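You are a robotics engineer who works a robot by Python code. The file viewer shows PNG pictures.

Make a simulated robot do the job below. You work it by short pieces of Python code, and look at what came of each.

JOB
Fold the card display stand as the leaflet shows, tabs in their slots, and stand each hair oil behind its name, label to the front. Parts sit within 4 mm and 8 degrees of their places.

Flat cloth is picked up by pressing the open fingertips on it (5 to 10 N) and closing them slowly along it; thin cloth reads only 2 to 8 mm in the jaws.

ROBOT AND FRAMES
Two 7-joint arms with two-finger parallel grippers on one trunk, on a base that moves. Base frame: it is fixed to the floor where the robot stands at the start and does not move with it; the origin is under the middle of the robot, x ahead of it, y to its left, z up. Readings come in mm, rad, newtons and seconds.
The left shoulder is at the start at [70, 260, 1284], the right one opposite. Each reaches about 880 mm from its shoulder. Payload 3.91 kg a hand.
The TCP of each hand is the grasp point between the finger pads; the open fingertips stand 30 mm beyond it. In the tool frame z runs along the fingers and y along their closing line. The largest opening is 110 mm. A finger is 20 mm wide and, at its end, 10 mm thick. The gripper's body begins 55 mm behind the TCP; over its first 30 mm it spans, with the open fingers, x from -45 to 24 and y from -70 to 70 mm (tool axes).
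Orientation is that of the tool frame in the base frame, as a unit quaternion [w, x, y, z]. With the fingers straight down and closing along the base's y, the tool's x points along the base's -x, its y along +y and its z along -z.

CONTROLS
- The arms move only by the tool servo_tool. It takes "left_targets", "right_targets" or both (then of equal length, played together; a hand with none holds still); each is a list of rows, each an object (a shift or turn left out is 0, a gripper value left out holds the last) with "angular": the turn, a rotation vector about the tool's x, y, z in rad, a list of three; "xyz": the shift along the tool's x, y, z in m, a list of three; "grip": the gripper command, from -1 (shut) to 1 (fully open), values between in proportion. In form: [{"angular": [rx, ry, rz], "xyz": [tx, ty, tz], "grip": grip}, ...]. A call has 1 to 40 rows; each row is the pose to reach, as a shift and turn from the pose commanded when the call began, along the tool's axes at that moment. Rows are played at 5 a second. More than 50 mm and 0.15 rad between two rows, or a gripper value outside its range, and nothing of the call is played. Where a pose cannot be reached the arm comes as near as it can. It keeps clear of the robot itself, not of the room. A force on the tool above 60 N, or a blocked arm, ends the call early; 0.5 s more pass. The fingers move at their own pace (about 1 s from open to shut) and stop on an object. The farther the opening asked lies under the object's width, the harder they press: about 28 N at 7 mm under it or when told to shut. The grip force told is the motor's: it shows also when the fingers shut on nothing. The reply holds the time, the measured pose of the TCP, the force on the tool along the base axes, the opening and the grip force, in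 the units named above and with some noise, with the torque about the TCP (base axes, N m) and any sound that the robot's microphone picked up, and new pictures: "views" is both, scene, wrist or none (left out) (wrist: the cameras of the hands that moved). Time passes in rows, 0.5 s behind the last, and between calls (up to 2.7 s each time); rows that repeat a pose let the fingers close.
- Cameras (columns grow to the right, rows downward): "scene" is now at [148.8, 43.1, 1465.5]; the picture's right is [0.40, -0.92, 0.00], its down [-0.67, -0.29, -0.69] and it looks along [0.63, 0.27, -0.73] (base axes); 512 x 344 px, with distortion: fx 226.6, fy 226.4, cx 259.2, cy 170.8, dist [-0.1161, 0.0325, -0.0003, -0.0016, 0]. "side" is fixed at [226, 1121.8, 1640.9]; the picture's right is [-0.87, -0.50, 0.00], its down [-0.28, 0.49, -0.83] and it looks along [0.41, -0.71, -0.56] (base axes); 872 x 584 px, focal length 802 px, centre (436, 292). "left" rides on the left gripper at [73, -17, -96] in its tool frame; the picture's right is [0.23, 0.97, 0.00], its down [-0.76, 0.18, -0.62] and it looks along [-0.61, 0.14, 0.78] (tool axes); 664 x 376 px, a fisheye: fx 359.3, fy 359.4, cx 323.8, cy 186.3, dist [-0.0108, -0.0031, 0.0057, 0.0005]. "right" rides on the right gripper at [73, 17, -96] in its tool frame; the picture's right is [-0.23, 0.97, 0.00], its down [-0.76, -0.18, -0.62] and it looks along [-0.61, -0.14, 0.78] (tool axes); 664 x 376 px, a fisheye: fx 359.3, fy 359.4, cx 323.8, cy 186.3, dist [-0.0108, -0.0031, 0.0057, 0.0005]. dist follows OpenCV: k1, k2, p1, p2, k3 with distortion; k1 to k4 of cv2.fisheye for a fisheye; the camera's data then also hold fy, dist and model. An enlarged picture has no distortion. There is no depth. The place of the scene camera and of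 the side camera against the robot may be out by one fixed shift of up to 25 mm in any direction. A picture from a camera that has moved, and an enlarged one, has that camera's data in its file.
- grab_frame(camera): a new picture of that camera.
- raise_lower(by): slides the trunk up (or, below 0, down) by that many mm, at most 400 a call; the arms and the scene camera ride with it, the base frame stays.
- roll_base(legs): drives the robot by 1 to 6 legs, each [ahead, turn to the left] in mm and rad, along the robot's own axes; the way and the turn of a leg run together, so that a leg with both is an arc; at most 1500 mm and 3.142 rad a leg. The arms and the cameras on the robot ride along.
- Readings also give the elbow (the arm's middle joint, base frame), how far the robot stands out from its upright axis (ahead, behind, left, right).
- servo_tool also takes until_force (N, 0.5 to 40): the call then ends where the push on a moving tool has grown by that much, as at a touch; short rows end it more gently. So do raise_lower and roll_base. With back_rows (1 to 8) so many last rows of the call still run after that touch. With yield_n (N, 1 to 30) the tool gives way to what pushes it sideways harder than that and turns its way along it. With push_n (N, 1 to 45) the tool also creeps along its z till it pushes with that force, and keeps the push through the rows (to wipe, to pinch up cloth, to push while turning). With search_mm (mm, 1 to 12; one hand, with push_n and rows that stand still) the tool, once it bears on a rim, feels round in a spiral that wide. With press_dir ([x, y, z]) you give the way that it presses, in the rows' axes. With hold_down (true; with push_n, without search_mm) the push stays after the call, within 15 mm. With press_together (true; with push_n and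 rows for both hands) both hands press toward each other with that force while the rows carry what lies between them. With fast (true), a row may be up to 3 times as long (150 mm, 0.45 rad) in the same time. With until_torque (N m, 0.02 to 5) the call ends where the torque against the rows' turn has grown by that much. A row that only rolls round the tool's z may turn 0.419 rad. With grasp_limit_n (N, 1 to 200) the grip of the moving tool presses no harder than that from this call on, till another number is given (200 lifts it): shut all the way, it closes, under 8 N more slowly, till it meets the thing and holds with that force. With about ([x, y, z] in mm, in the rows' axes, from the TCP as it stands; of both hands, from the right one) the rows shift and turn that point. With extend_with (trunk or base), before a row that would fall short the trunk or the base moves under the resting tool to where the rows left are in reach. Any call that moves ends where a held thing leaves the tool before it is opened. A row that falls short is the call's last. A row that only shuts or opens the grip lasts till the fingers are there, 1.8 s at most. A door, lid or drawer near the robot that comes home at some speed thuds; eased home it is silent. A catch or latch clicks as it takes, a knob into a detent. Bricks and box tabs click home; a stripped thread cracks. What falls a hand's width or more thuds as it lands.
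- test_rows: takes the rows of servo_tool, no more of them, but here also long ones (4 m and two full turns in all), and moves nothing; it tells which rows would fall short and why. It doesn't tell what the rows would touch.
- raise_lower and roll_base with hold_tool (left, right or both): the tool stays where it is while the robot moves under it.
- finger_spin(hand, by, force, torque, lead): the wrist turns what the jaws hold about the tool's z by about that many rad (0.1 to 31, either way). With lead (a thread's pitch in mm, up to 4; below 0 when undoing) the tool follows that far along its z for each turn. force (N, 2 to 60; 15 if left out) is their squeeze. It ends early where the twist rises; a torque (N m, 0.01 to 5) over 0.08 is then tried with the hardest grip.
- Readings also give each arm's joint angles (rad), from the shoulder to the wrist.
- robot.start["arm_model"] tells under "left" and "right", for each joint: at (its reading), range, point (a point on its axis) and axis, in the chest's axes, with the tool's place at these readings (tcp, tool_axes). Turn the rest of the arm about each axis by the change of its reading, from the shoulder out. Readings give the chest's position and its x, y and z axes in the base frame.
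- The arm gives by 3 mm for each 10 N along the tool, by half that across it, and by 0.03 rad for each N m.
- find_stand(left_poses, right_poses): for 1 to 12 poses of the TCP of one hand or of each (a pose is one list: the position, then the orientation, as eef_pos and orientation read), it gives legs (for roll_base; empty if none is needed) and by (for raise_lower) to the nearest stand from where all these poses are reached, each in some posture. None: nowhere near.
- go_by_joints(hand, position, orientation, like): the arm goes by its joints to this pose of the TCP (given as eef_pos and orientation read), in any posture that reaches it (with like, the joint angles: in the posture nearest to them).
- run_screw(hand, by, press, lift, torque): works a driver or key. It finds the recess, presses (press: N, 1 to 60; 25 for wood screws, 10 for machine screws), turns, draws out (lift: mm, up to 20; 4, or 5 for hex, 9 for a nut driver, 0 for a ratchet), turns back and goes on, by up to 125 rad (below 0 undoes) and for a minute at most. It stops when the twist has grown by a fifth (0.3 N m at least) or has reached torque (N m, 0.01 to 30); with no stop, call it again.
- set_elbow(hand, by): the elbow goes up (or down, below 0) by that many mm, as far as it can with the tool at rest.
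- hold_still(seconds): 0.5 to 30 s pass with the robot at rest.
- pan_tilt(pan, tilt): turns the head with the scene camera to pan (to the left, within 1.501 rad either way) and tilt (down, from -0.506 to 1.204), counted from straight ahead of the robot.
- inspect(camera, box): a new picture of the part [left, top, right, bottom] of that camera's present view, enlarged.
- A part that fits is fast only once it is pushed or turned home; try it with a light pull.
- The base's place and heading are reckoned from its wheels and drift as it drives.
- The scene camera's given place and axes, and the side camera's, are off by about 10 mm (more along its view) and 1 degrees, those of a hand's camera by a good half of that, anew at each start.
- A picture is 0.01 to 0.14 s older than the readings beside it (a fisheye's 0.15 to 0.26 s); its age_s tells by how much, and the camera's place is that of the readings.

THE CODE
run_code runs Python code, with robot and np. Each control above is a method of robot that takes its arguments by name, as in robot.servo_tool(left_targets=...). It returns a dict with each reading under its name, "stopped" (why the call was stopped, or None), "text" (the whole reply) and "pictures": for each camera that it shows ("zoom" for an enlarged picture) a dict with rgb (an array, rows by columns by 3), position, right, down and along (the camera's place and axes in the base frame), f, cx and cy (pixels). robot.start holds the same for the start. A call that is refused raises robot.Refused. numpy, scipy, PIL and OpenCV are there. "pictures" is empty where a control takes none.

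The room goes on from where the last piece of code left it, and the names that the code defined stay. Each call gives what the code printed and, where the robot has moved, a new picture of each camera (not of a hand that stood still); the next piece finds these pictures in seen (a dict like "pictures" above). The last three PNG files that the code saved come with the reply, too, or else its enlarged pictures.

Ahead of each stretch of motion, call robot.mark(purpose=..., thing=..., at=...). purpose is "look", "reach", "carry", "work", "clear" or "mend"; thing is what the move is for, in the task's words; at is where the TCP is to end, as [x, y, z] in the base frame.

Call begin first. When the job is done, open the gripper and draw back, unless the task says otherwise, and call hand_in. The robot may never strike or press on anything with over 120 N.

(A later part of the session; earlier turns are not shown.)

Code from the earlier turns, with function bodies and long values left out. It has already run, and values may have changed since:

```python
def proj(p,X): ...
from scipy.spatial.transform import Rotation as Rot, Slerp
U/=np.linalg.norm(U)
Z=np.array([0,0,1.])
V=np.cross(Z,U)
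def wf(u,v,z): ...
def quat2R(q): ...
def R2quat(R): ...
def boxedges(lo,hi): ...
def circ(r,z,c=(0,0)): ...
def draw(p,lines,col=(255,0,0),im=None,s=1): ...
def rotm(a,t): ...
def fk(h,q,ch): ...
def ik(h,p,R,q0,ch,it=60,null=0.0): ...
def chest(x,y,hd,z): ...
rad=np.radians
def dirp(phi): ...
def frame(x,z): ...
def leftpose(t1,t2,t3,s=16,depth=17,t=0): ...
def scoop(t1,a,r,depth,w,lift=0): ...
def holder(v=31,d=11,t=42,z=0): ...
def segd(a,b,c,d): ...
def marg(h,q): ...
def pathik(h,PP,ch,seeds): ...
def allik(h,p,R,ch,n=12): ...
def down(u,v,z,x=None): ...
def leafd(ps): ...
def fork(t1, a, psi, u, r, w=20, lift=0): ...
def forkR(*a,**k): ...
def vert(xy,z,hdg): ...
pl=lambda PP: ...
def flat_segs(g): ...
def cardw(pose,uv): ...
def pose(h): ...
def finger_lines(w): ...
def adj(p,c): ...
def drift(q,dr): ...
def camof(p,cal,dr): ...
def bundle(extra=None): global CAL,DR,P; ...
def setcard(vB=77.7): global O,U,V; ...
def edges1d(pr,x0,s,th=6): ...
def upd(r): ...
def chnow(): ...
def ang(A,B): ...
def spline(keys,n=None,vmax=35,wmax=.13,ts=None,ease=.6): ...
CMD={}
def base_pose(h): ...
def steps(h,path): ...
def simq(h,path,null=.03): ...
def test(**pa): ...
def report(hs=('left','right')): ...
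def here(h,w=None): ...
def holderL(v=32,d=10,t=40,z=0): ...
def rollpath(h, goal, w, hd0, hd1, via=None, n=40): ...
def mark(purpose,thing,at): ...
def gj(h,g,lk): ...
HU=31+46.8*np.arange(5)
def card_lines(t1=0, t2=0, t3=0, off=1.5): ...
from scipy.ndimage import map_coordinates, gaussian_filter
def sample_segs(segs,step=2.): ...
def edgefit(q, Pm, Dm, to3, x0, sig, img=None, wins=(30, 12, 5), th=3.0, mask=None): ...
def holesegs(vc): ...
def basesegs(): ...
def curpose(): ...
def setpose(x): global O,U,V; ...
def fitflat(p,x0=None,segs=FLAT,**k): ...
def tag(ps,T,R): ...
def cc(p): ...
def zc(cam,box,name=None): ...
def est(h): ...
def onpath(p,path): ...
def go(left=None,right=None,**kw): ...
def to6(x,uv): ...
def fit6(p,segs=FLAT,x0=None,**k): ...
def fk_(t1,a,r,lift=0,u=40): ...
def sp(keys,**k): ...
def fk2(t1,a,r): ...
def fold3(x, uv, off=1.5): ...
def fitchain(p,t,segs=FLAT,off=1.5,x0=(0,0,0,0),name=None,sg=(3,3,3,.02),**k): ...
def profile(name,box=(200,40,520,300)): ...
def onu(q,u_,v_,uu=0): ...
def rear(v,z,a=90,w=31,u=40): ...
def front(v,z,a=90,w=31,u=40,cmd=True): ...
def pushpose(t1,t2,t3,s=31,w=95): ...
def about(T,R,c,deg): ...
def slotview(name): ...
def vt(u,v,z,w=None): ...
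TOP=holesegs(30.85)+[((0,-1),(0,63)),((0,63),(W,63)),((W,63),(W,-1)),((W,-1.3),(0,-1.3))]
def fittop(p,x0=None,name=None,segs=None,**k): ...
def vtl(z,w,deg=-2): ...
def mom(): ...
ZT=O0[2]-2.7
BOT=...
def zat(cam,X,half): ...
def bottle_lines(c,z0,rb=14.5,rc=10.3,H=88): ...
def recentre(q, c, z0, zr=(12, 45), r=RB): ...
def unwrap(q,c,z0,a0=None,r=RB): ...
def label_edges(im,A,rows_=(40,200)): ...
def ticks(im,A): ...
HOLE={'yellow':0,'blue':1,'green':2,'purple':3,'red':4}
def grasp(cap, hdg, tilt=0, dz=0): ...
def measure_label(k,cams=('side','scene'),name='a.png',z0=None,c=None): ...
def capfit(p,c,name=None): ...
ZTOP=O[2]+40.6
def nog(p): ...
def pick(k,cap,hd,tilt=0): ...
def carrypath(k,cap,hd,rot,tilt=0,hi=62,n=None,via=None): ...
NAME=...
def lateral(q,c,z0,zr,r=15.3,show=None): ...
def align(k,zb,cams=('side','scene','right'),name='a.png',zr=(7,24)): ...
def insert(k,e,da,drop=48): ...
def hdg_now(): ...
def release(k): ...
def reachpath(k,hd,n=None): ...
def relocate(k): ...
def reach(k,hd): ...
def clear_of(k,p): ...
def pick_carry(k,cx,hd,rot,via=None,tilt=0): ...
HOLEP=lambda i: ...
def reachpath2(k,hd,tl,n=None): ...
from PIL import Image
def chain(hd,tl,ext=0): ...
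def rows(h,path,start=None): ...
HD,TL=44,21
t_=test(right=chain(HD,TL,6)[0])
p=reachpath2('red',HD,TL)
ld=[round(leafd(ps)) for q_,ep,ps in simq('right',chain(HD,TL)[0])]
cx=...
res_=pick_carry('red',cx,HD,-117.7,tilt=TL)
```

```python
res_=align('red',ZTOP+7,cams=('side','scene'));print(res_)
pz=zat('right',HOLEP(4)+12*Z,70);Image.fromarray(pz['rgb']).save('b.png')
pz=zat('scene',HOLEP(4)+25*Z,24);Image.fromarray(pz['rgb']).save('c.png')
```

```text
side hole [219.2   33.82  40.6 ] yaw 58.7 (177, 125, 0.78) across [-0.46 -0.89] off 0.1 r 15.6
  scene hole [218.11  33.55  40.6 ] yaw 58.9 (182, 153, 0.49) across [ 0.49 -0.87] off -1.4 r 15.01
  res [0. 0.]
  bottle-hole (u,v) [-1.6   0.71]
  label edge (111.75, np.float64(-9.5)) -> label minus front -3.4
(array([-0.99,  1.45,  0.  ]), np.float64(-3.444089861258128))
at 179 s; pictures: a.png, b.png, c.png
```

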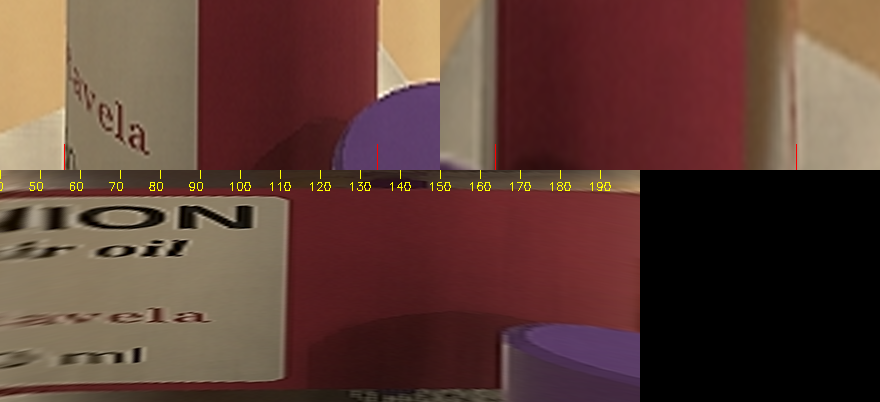

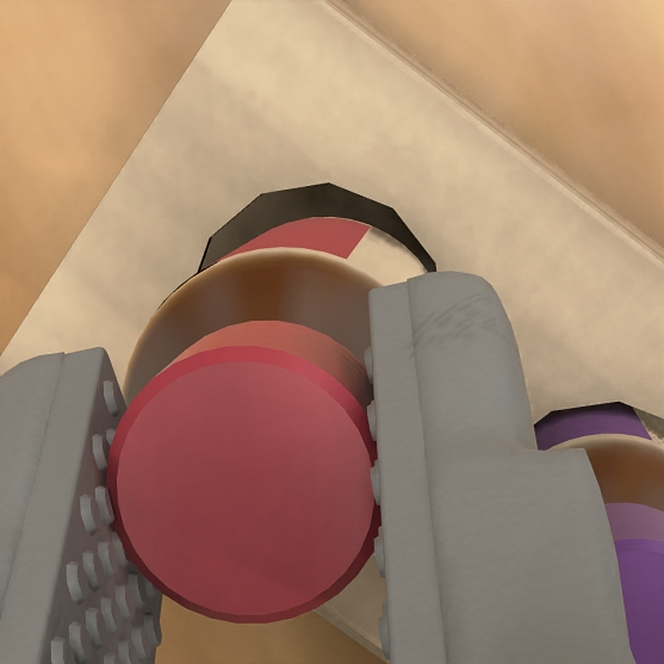

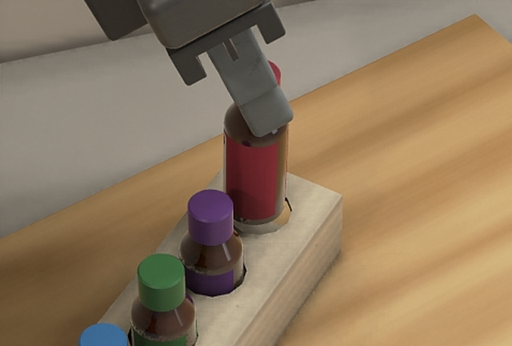

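```python
went=insert('red',-2.0*U+0.9*V,-3.2)
pz=zat('side',HOLEP(4)+10*Z,55);Image.fromarray(pz['rgb']).save('b.png')
pz=zat('scene',HOLEP(4)+15*Z,24);Image.fromarray(pz['rgb']).save('c.png')
```

```text
right est-cmd(uvz) [-1.03  0.09 -0.  ] 0.004 cmd tip [223.23  32.06  71.31]
t 182.3 stopped stopped in row 16 (right hand): the force on the tool changed by as much as was asked; the commanded pose now lies on the row's line, as far along as the tool got {} chest z 1364.2
left tip(cf) [-112.21    0.62  145.49] F(uvz) [-0.83  0.2   0.1 ] T [ 0.01 -0.02 -0.01] w 109.7 gf 0.0 
    q [ 1.13  0.39 -1.61  2.18 -0.7  -0.89  1.76] elbow [196.9, 853.4, 1206.3]
right tip(cf) [222.38  32.52  71.17] F(uvz) [-0.36  0.01  0.2 ] T [-0.01 -0.02 -0.01] w 20.8 gf 13.4 
    q [ 1.5   0.08 -2.28  0.7  -1.28  0.21  0.76] elbow [491.4, 284.4, 1312.7]
went down 47.1
at 182 s; pictures: scene, right, side, b.png, c.png
```

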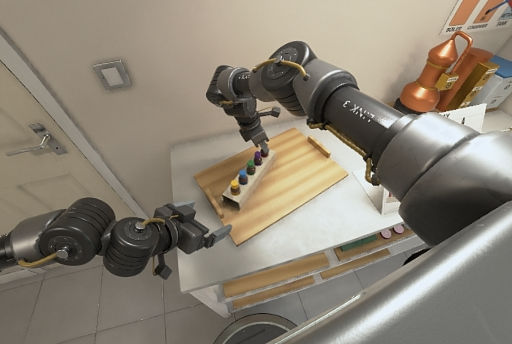

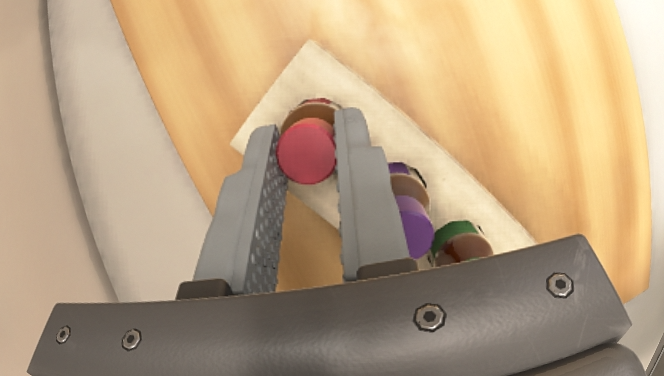

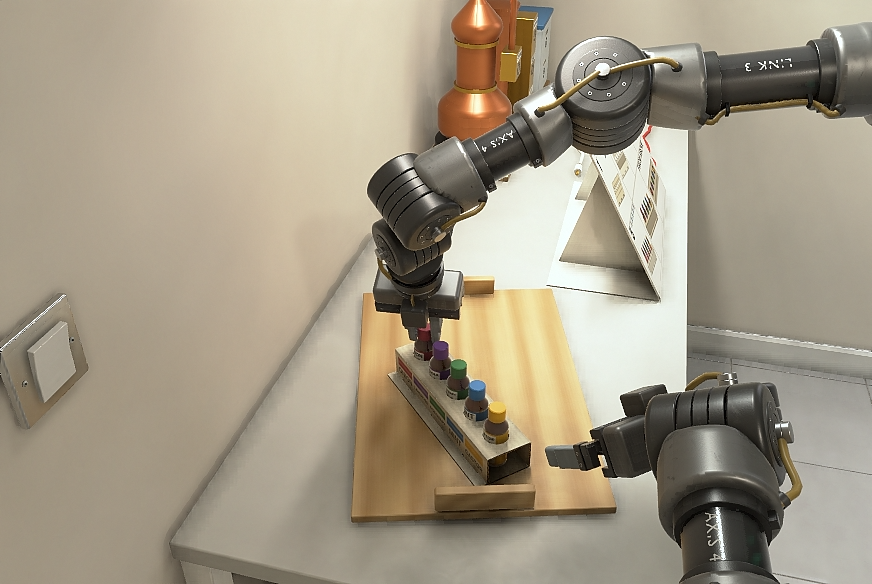

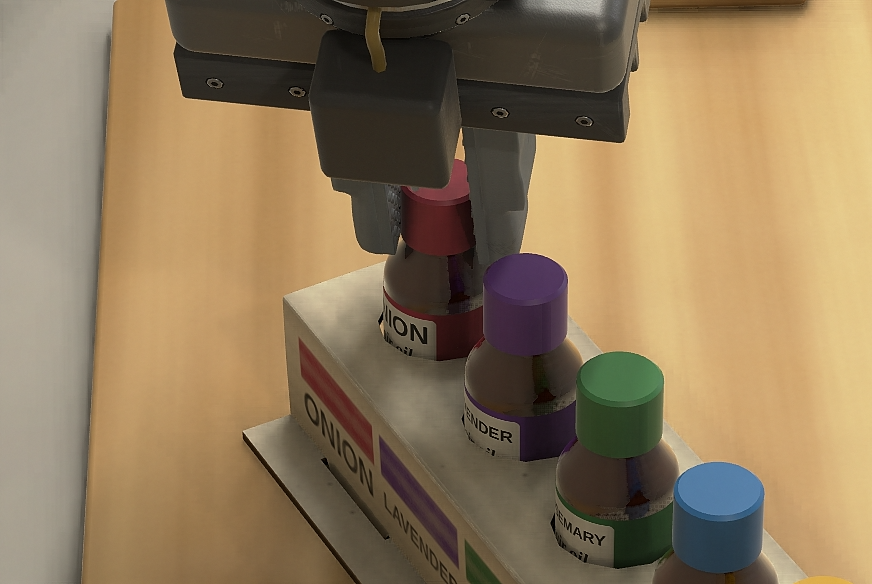

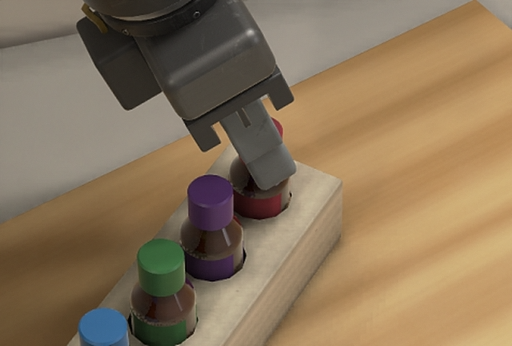

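```python
T_,R_=CMD['right']
Re=grasp(HOLEP(4),HD-114.5,8)[1];Rm=Slerp([0,1],Rot.from_matrix([R_,Re]))(.4).as_matrix()
p=[(T_,R_,38)]+[(T_+d*Z,R_,38) for d in (3,12,26,44)]
p+=spline([(T_+44*Z,R_,38),(T_+92*Z-25*V-12*U,Rm,75),(T_+125*Z-95*V-45*U,Re,110)],n=7,ease=.25)
ld=[round(leafd(ps)) for q_,ep,ps in simq('right',p)];t_=test(right=p);print(ld,steps('right',p),t_)
if 'every' in t_ and min(ld)>150:
    mark('clear',NAME['red'],p[-1][0]);r=go(right=p)
    pz=zat('side',HOLEP(2)+0*Z,90);Image.fromarray(pz['rgb']).save('a.png')
    pz=zat('scene',HOLEP(2)+5*Z,45);Image.fromarray(pz['rgb']).save('b.png')
    pz=zat('left',HOLEP(1)+0*Z,110);Image.fromarray(pz['rgb']).save('c.png')
```

```text
[346, 345, 345, 345, 347, 343, 337, 331, 325, 316, 308, 303] (np.float64(26.7), np.float64(0.043), 12) every row is in reach
right est-cmd(uvz) [ 0.41 -1.19 -0.84] 0.003 cmd tip [173.11 -58.82 194.61]
t 185.6 stopped None {} chest z 1362.6
left tip(cf) [-111.96    0.97  145.41] F(uvz) [0.09 0.05 0.2 ] T [ 0.03 -0.02  0.  ] w 109.7 gf 0.1 
    q [ 1.13  0.39 -1.61  2.18 -0.71 -0.89  1.76] elbow [196.0, 855.0, 1209.9]
right tip(cf) [173.75 -59.77 194.15] F(uvz) [0.37 0.93 0.1 ] T [-0.01  0.    0.  ] w 110.1 gf 0.1 
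    q [ 1.89  0.55 -2.16  1.69 -1.25  0.16  1.15] elbow [512.2, 107.7, 1456.8]
at 186 s; pictures: scene, right, side, a.png, b.png, c.png
```

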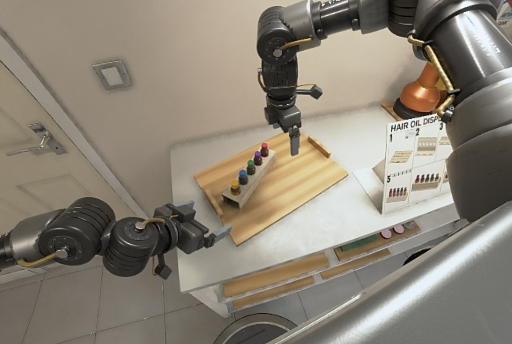

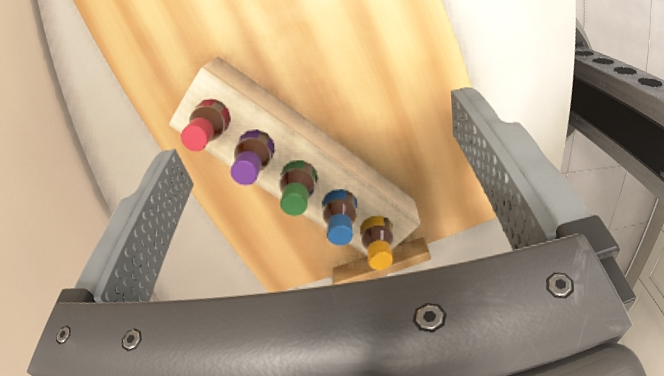

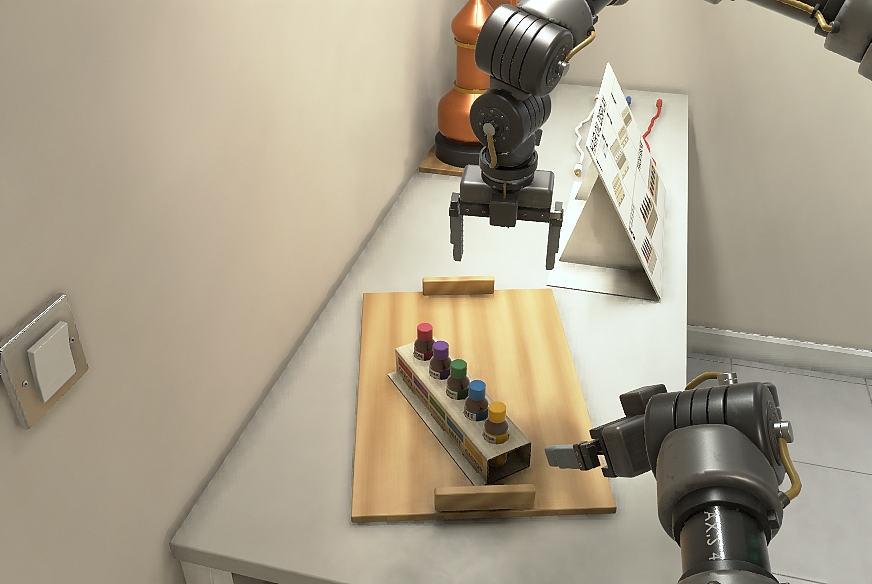

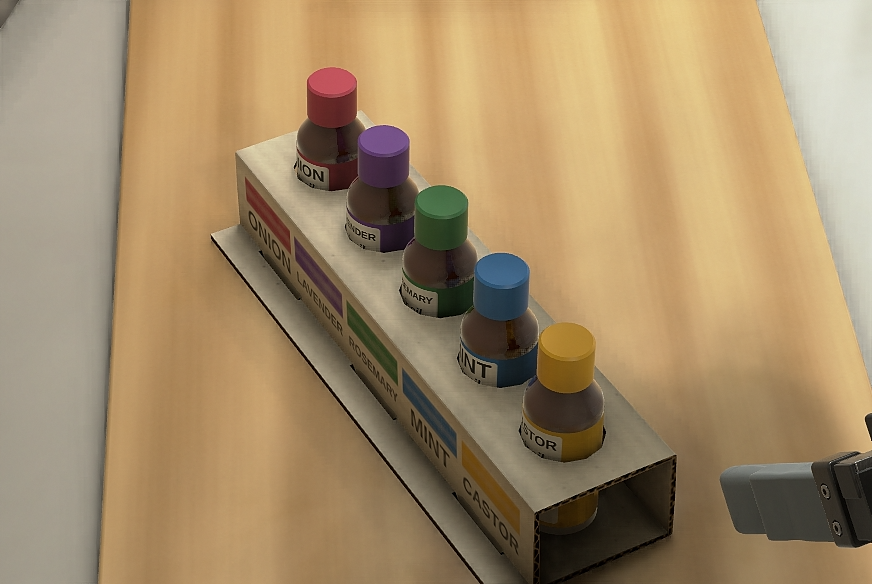

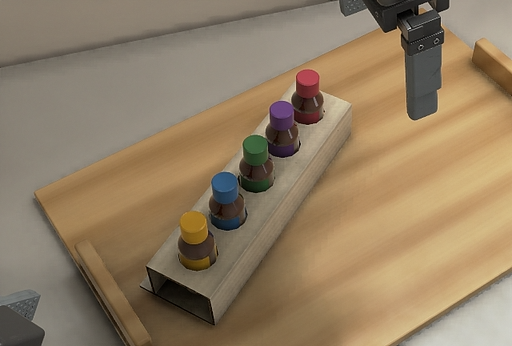

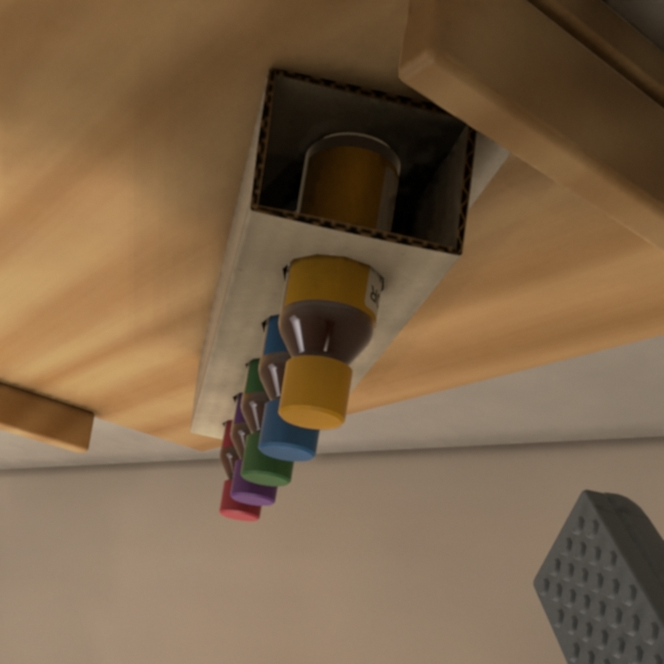

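```python
ims_=[]
for k_ in ('yellow','blue','green','purple','red'):
    A_=[];b_=[];o_={}
    for cam in ('side','scene'):
        pz=zat(cam,HOLEP(HOLE[k_])+12*Z,{'side':60,'scene':26}[cam]);x0=curpose();x0[:3]=wf(0,1,40.6)
        x_,info=edgefit(cc(pz),*sample_segs(TOP),cardw,x0,[5,5,.01,.03],wins=(20,9,4) if cam!='scene' else (12,6,3))
        h_=cardw(x_,[HU[HOLE[k_]],30.85]);t_,of_,w_=lateral(cc(pz),h_,ZT+3,(76,86));A_.append(t_[:2]);b_.append(of_);o_[cam]=(pz,x_,h_,t_,of_,w_)
    pz,x_,h_,t_,of_,w_=o_['side'];q_=cc(pz)
    c2,sh,rr2=recentre(q_,h_+44*Z,ZT+3,(72,84),10.5)
    pS,xS,hS,*_=o_['scene'];c3,sh3,rr3=recentre(cc(pS),hS+44*Z,ZT+3,(72,84),10.5)
    # label edge on the strip that shows over the card
    An=np.arange(70,160,.25);zs=np.arange(2,8,.25)
    X_=np.array([[[c2[0]+15.4*np.cos(rad(a)),c2[1]+15.4*np.sin(rad(a)),h_[2]+z] for a in An] for z in zs[::-1]])
    uv=proj(q_,X_.reshape(-1,3)).reshape(len(zs),len(An),2)
    im_=np.stack([map_coordinates(q_['rgb'][...,i].astype(float),[uv[...,1],uv[...,0]],order=1) for i in range(3)],-1)
    gr_=np.gradient(gaussian_filter(im_.min(-1).mean(0),3));m_=(An>107)&(An<126);ed=An[m_][gr_[m_].argmin()]
    print(NAME[k_],'cap off hole: side',sh,rr2,'scene',sh3,rr3,'label minus front',round(ed-56.5-(np.degrees(x_[3])+90),1))
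    ims_.append(np.kron(im_,np.ones((3,2,1))).astype(np.uint8))
Image.fromarray(np.concatenate(ims_,0)).save('b.png')
slotview('a.png')
z_=robot.inspect(camera='scene',box=[370,105,470,220]);Image.fromarray(z_['pictures']['zoom']['rgb']).resize((800,920)).save('c.png')
```

```text
Castor hair oil cap off hole: side -0.35 10.75 scene -0.45 10.65 label minus front 0.3
Mint hair oil cap off hole: side -0.35 10.75 scene 0.0 11.4 label minus front -0.1
Rosemary hair oil cap off hole: side -0.15 10.75 scene 0.65 10.75 label minus front 0.1
Lavender hair oil cap off hole: side -0.6 10.8 scene -0.45 10.75 label minus front -0.1
Onion hair oil cap off hole: side 0.1 10.7 scene -0.3 10.7 label minus front -0.1
at 186 s; pictures: b.png, a.png, c.png
```

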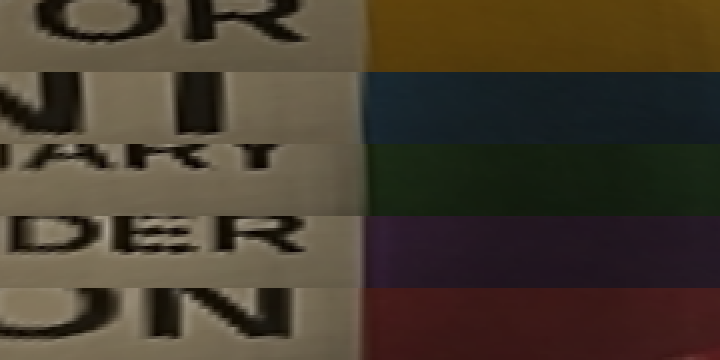

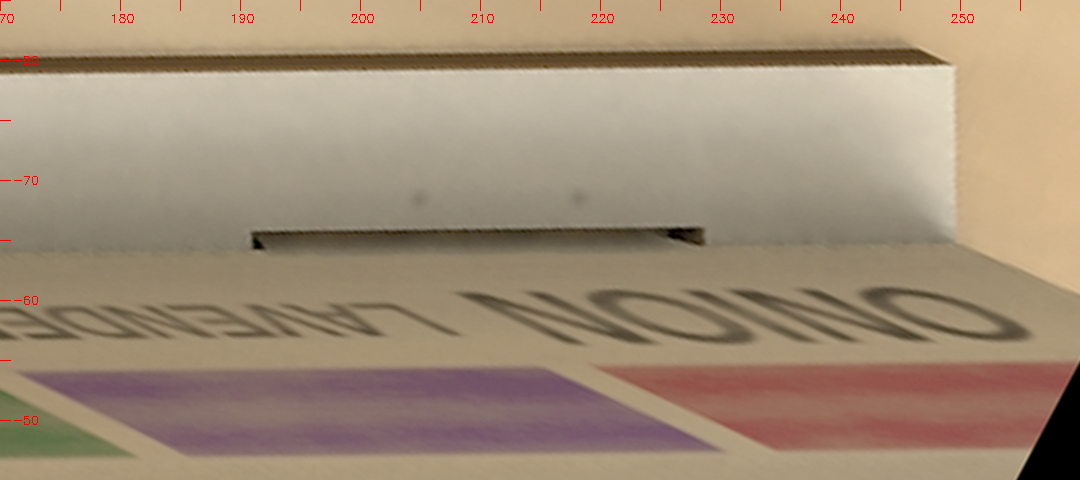

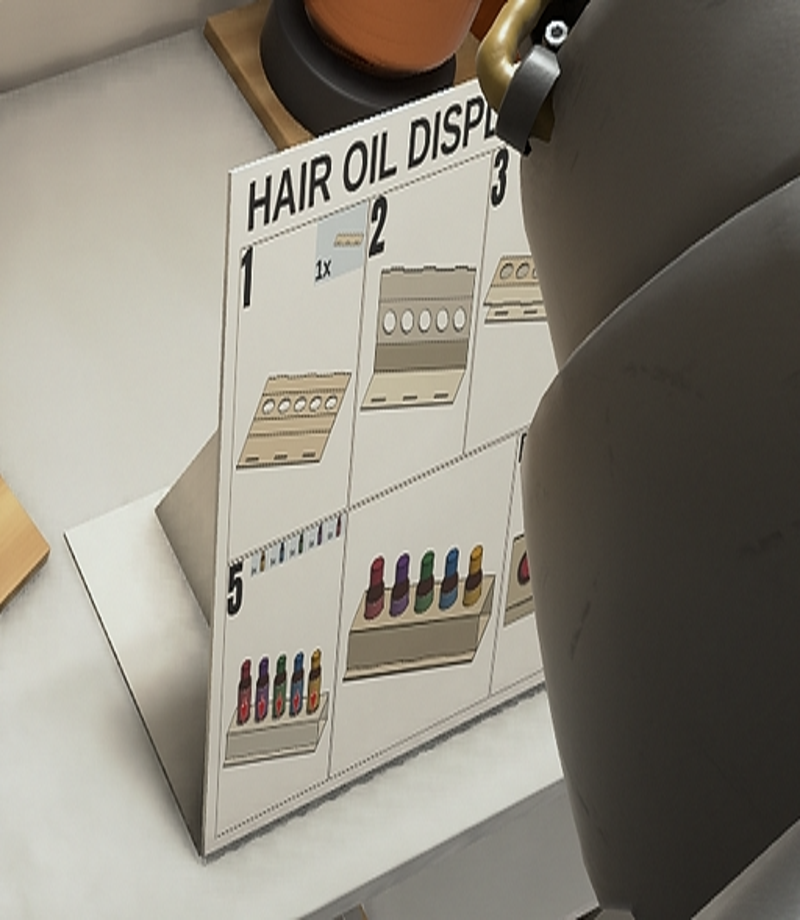

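Request:
hand_in()

```text
Handed in.
```

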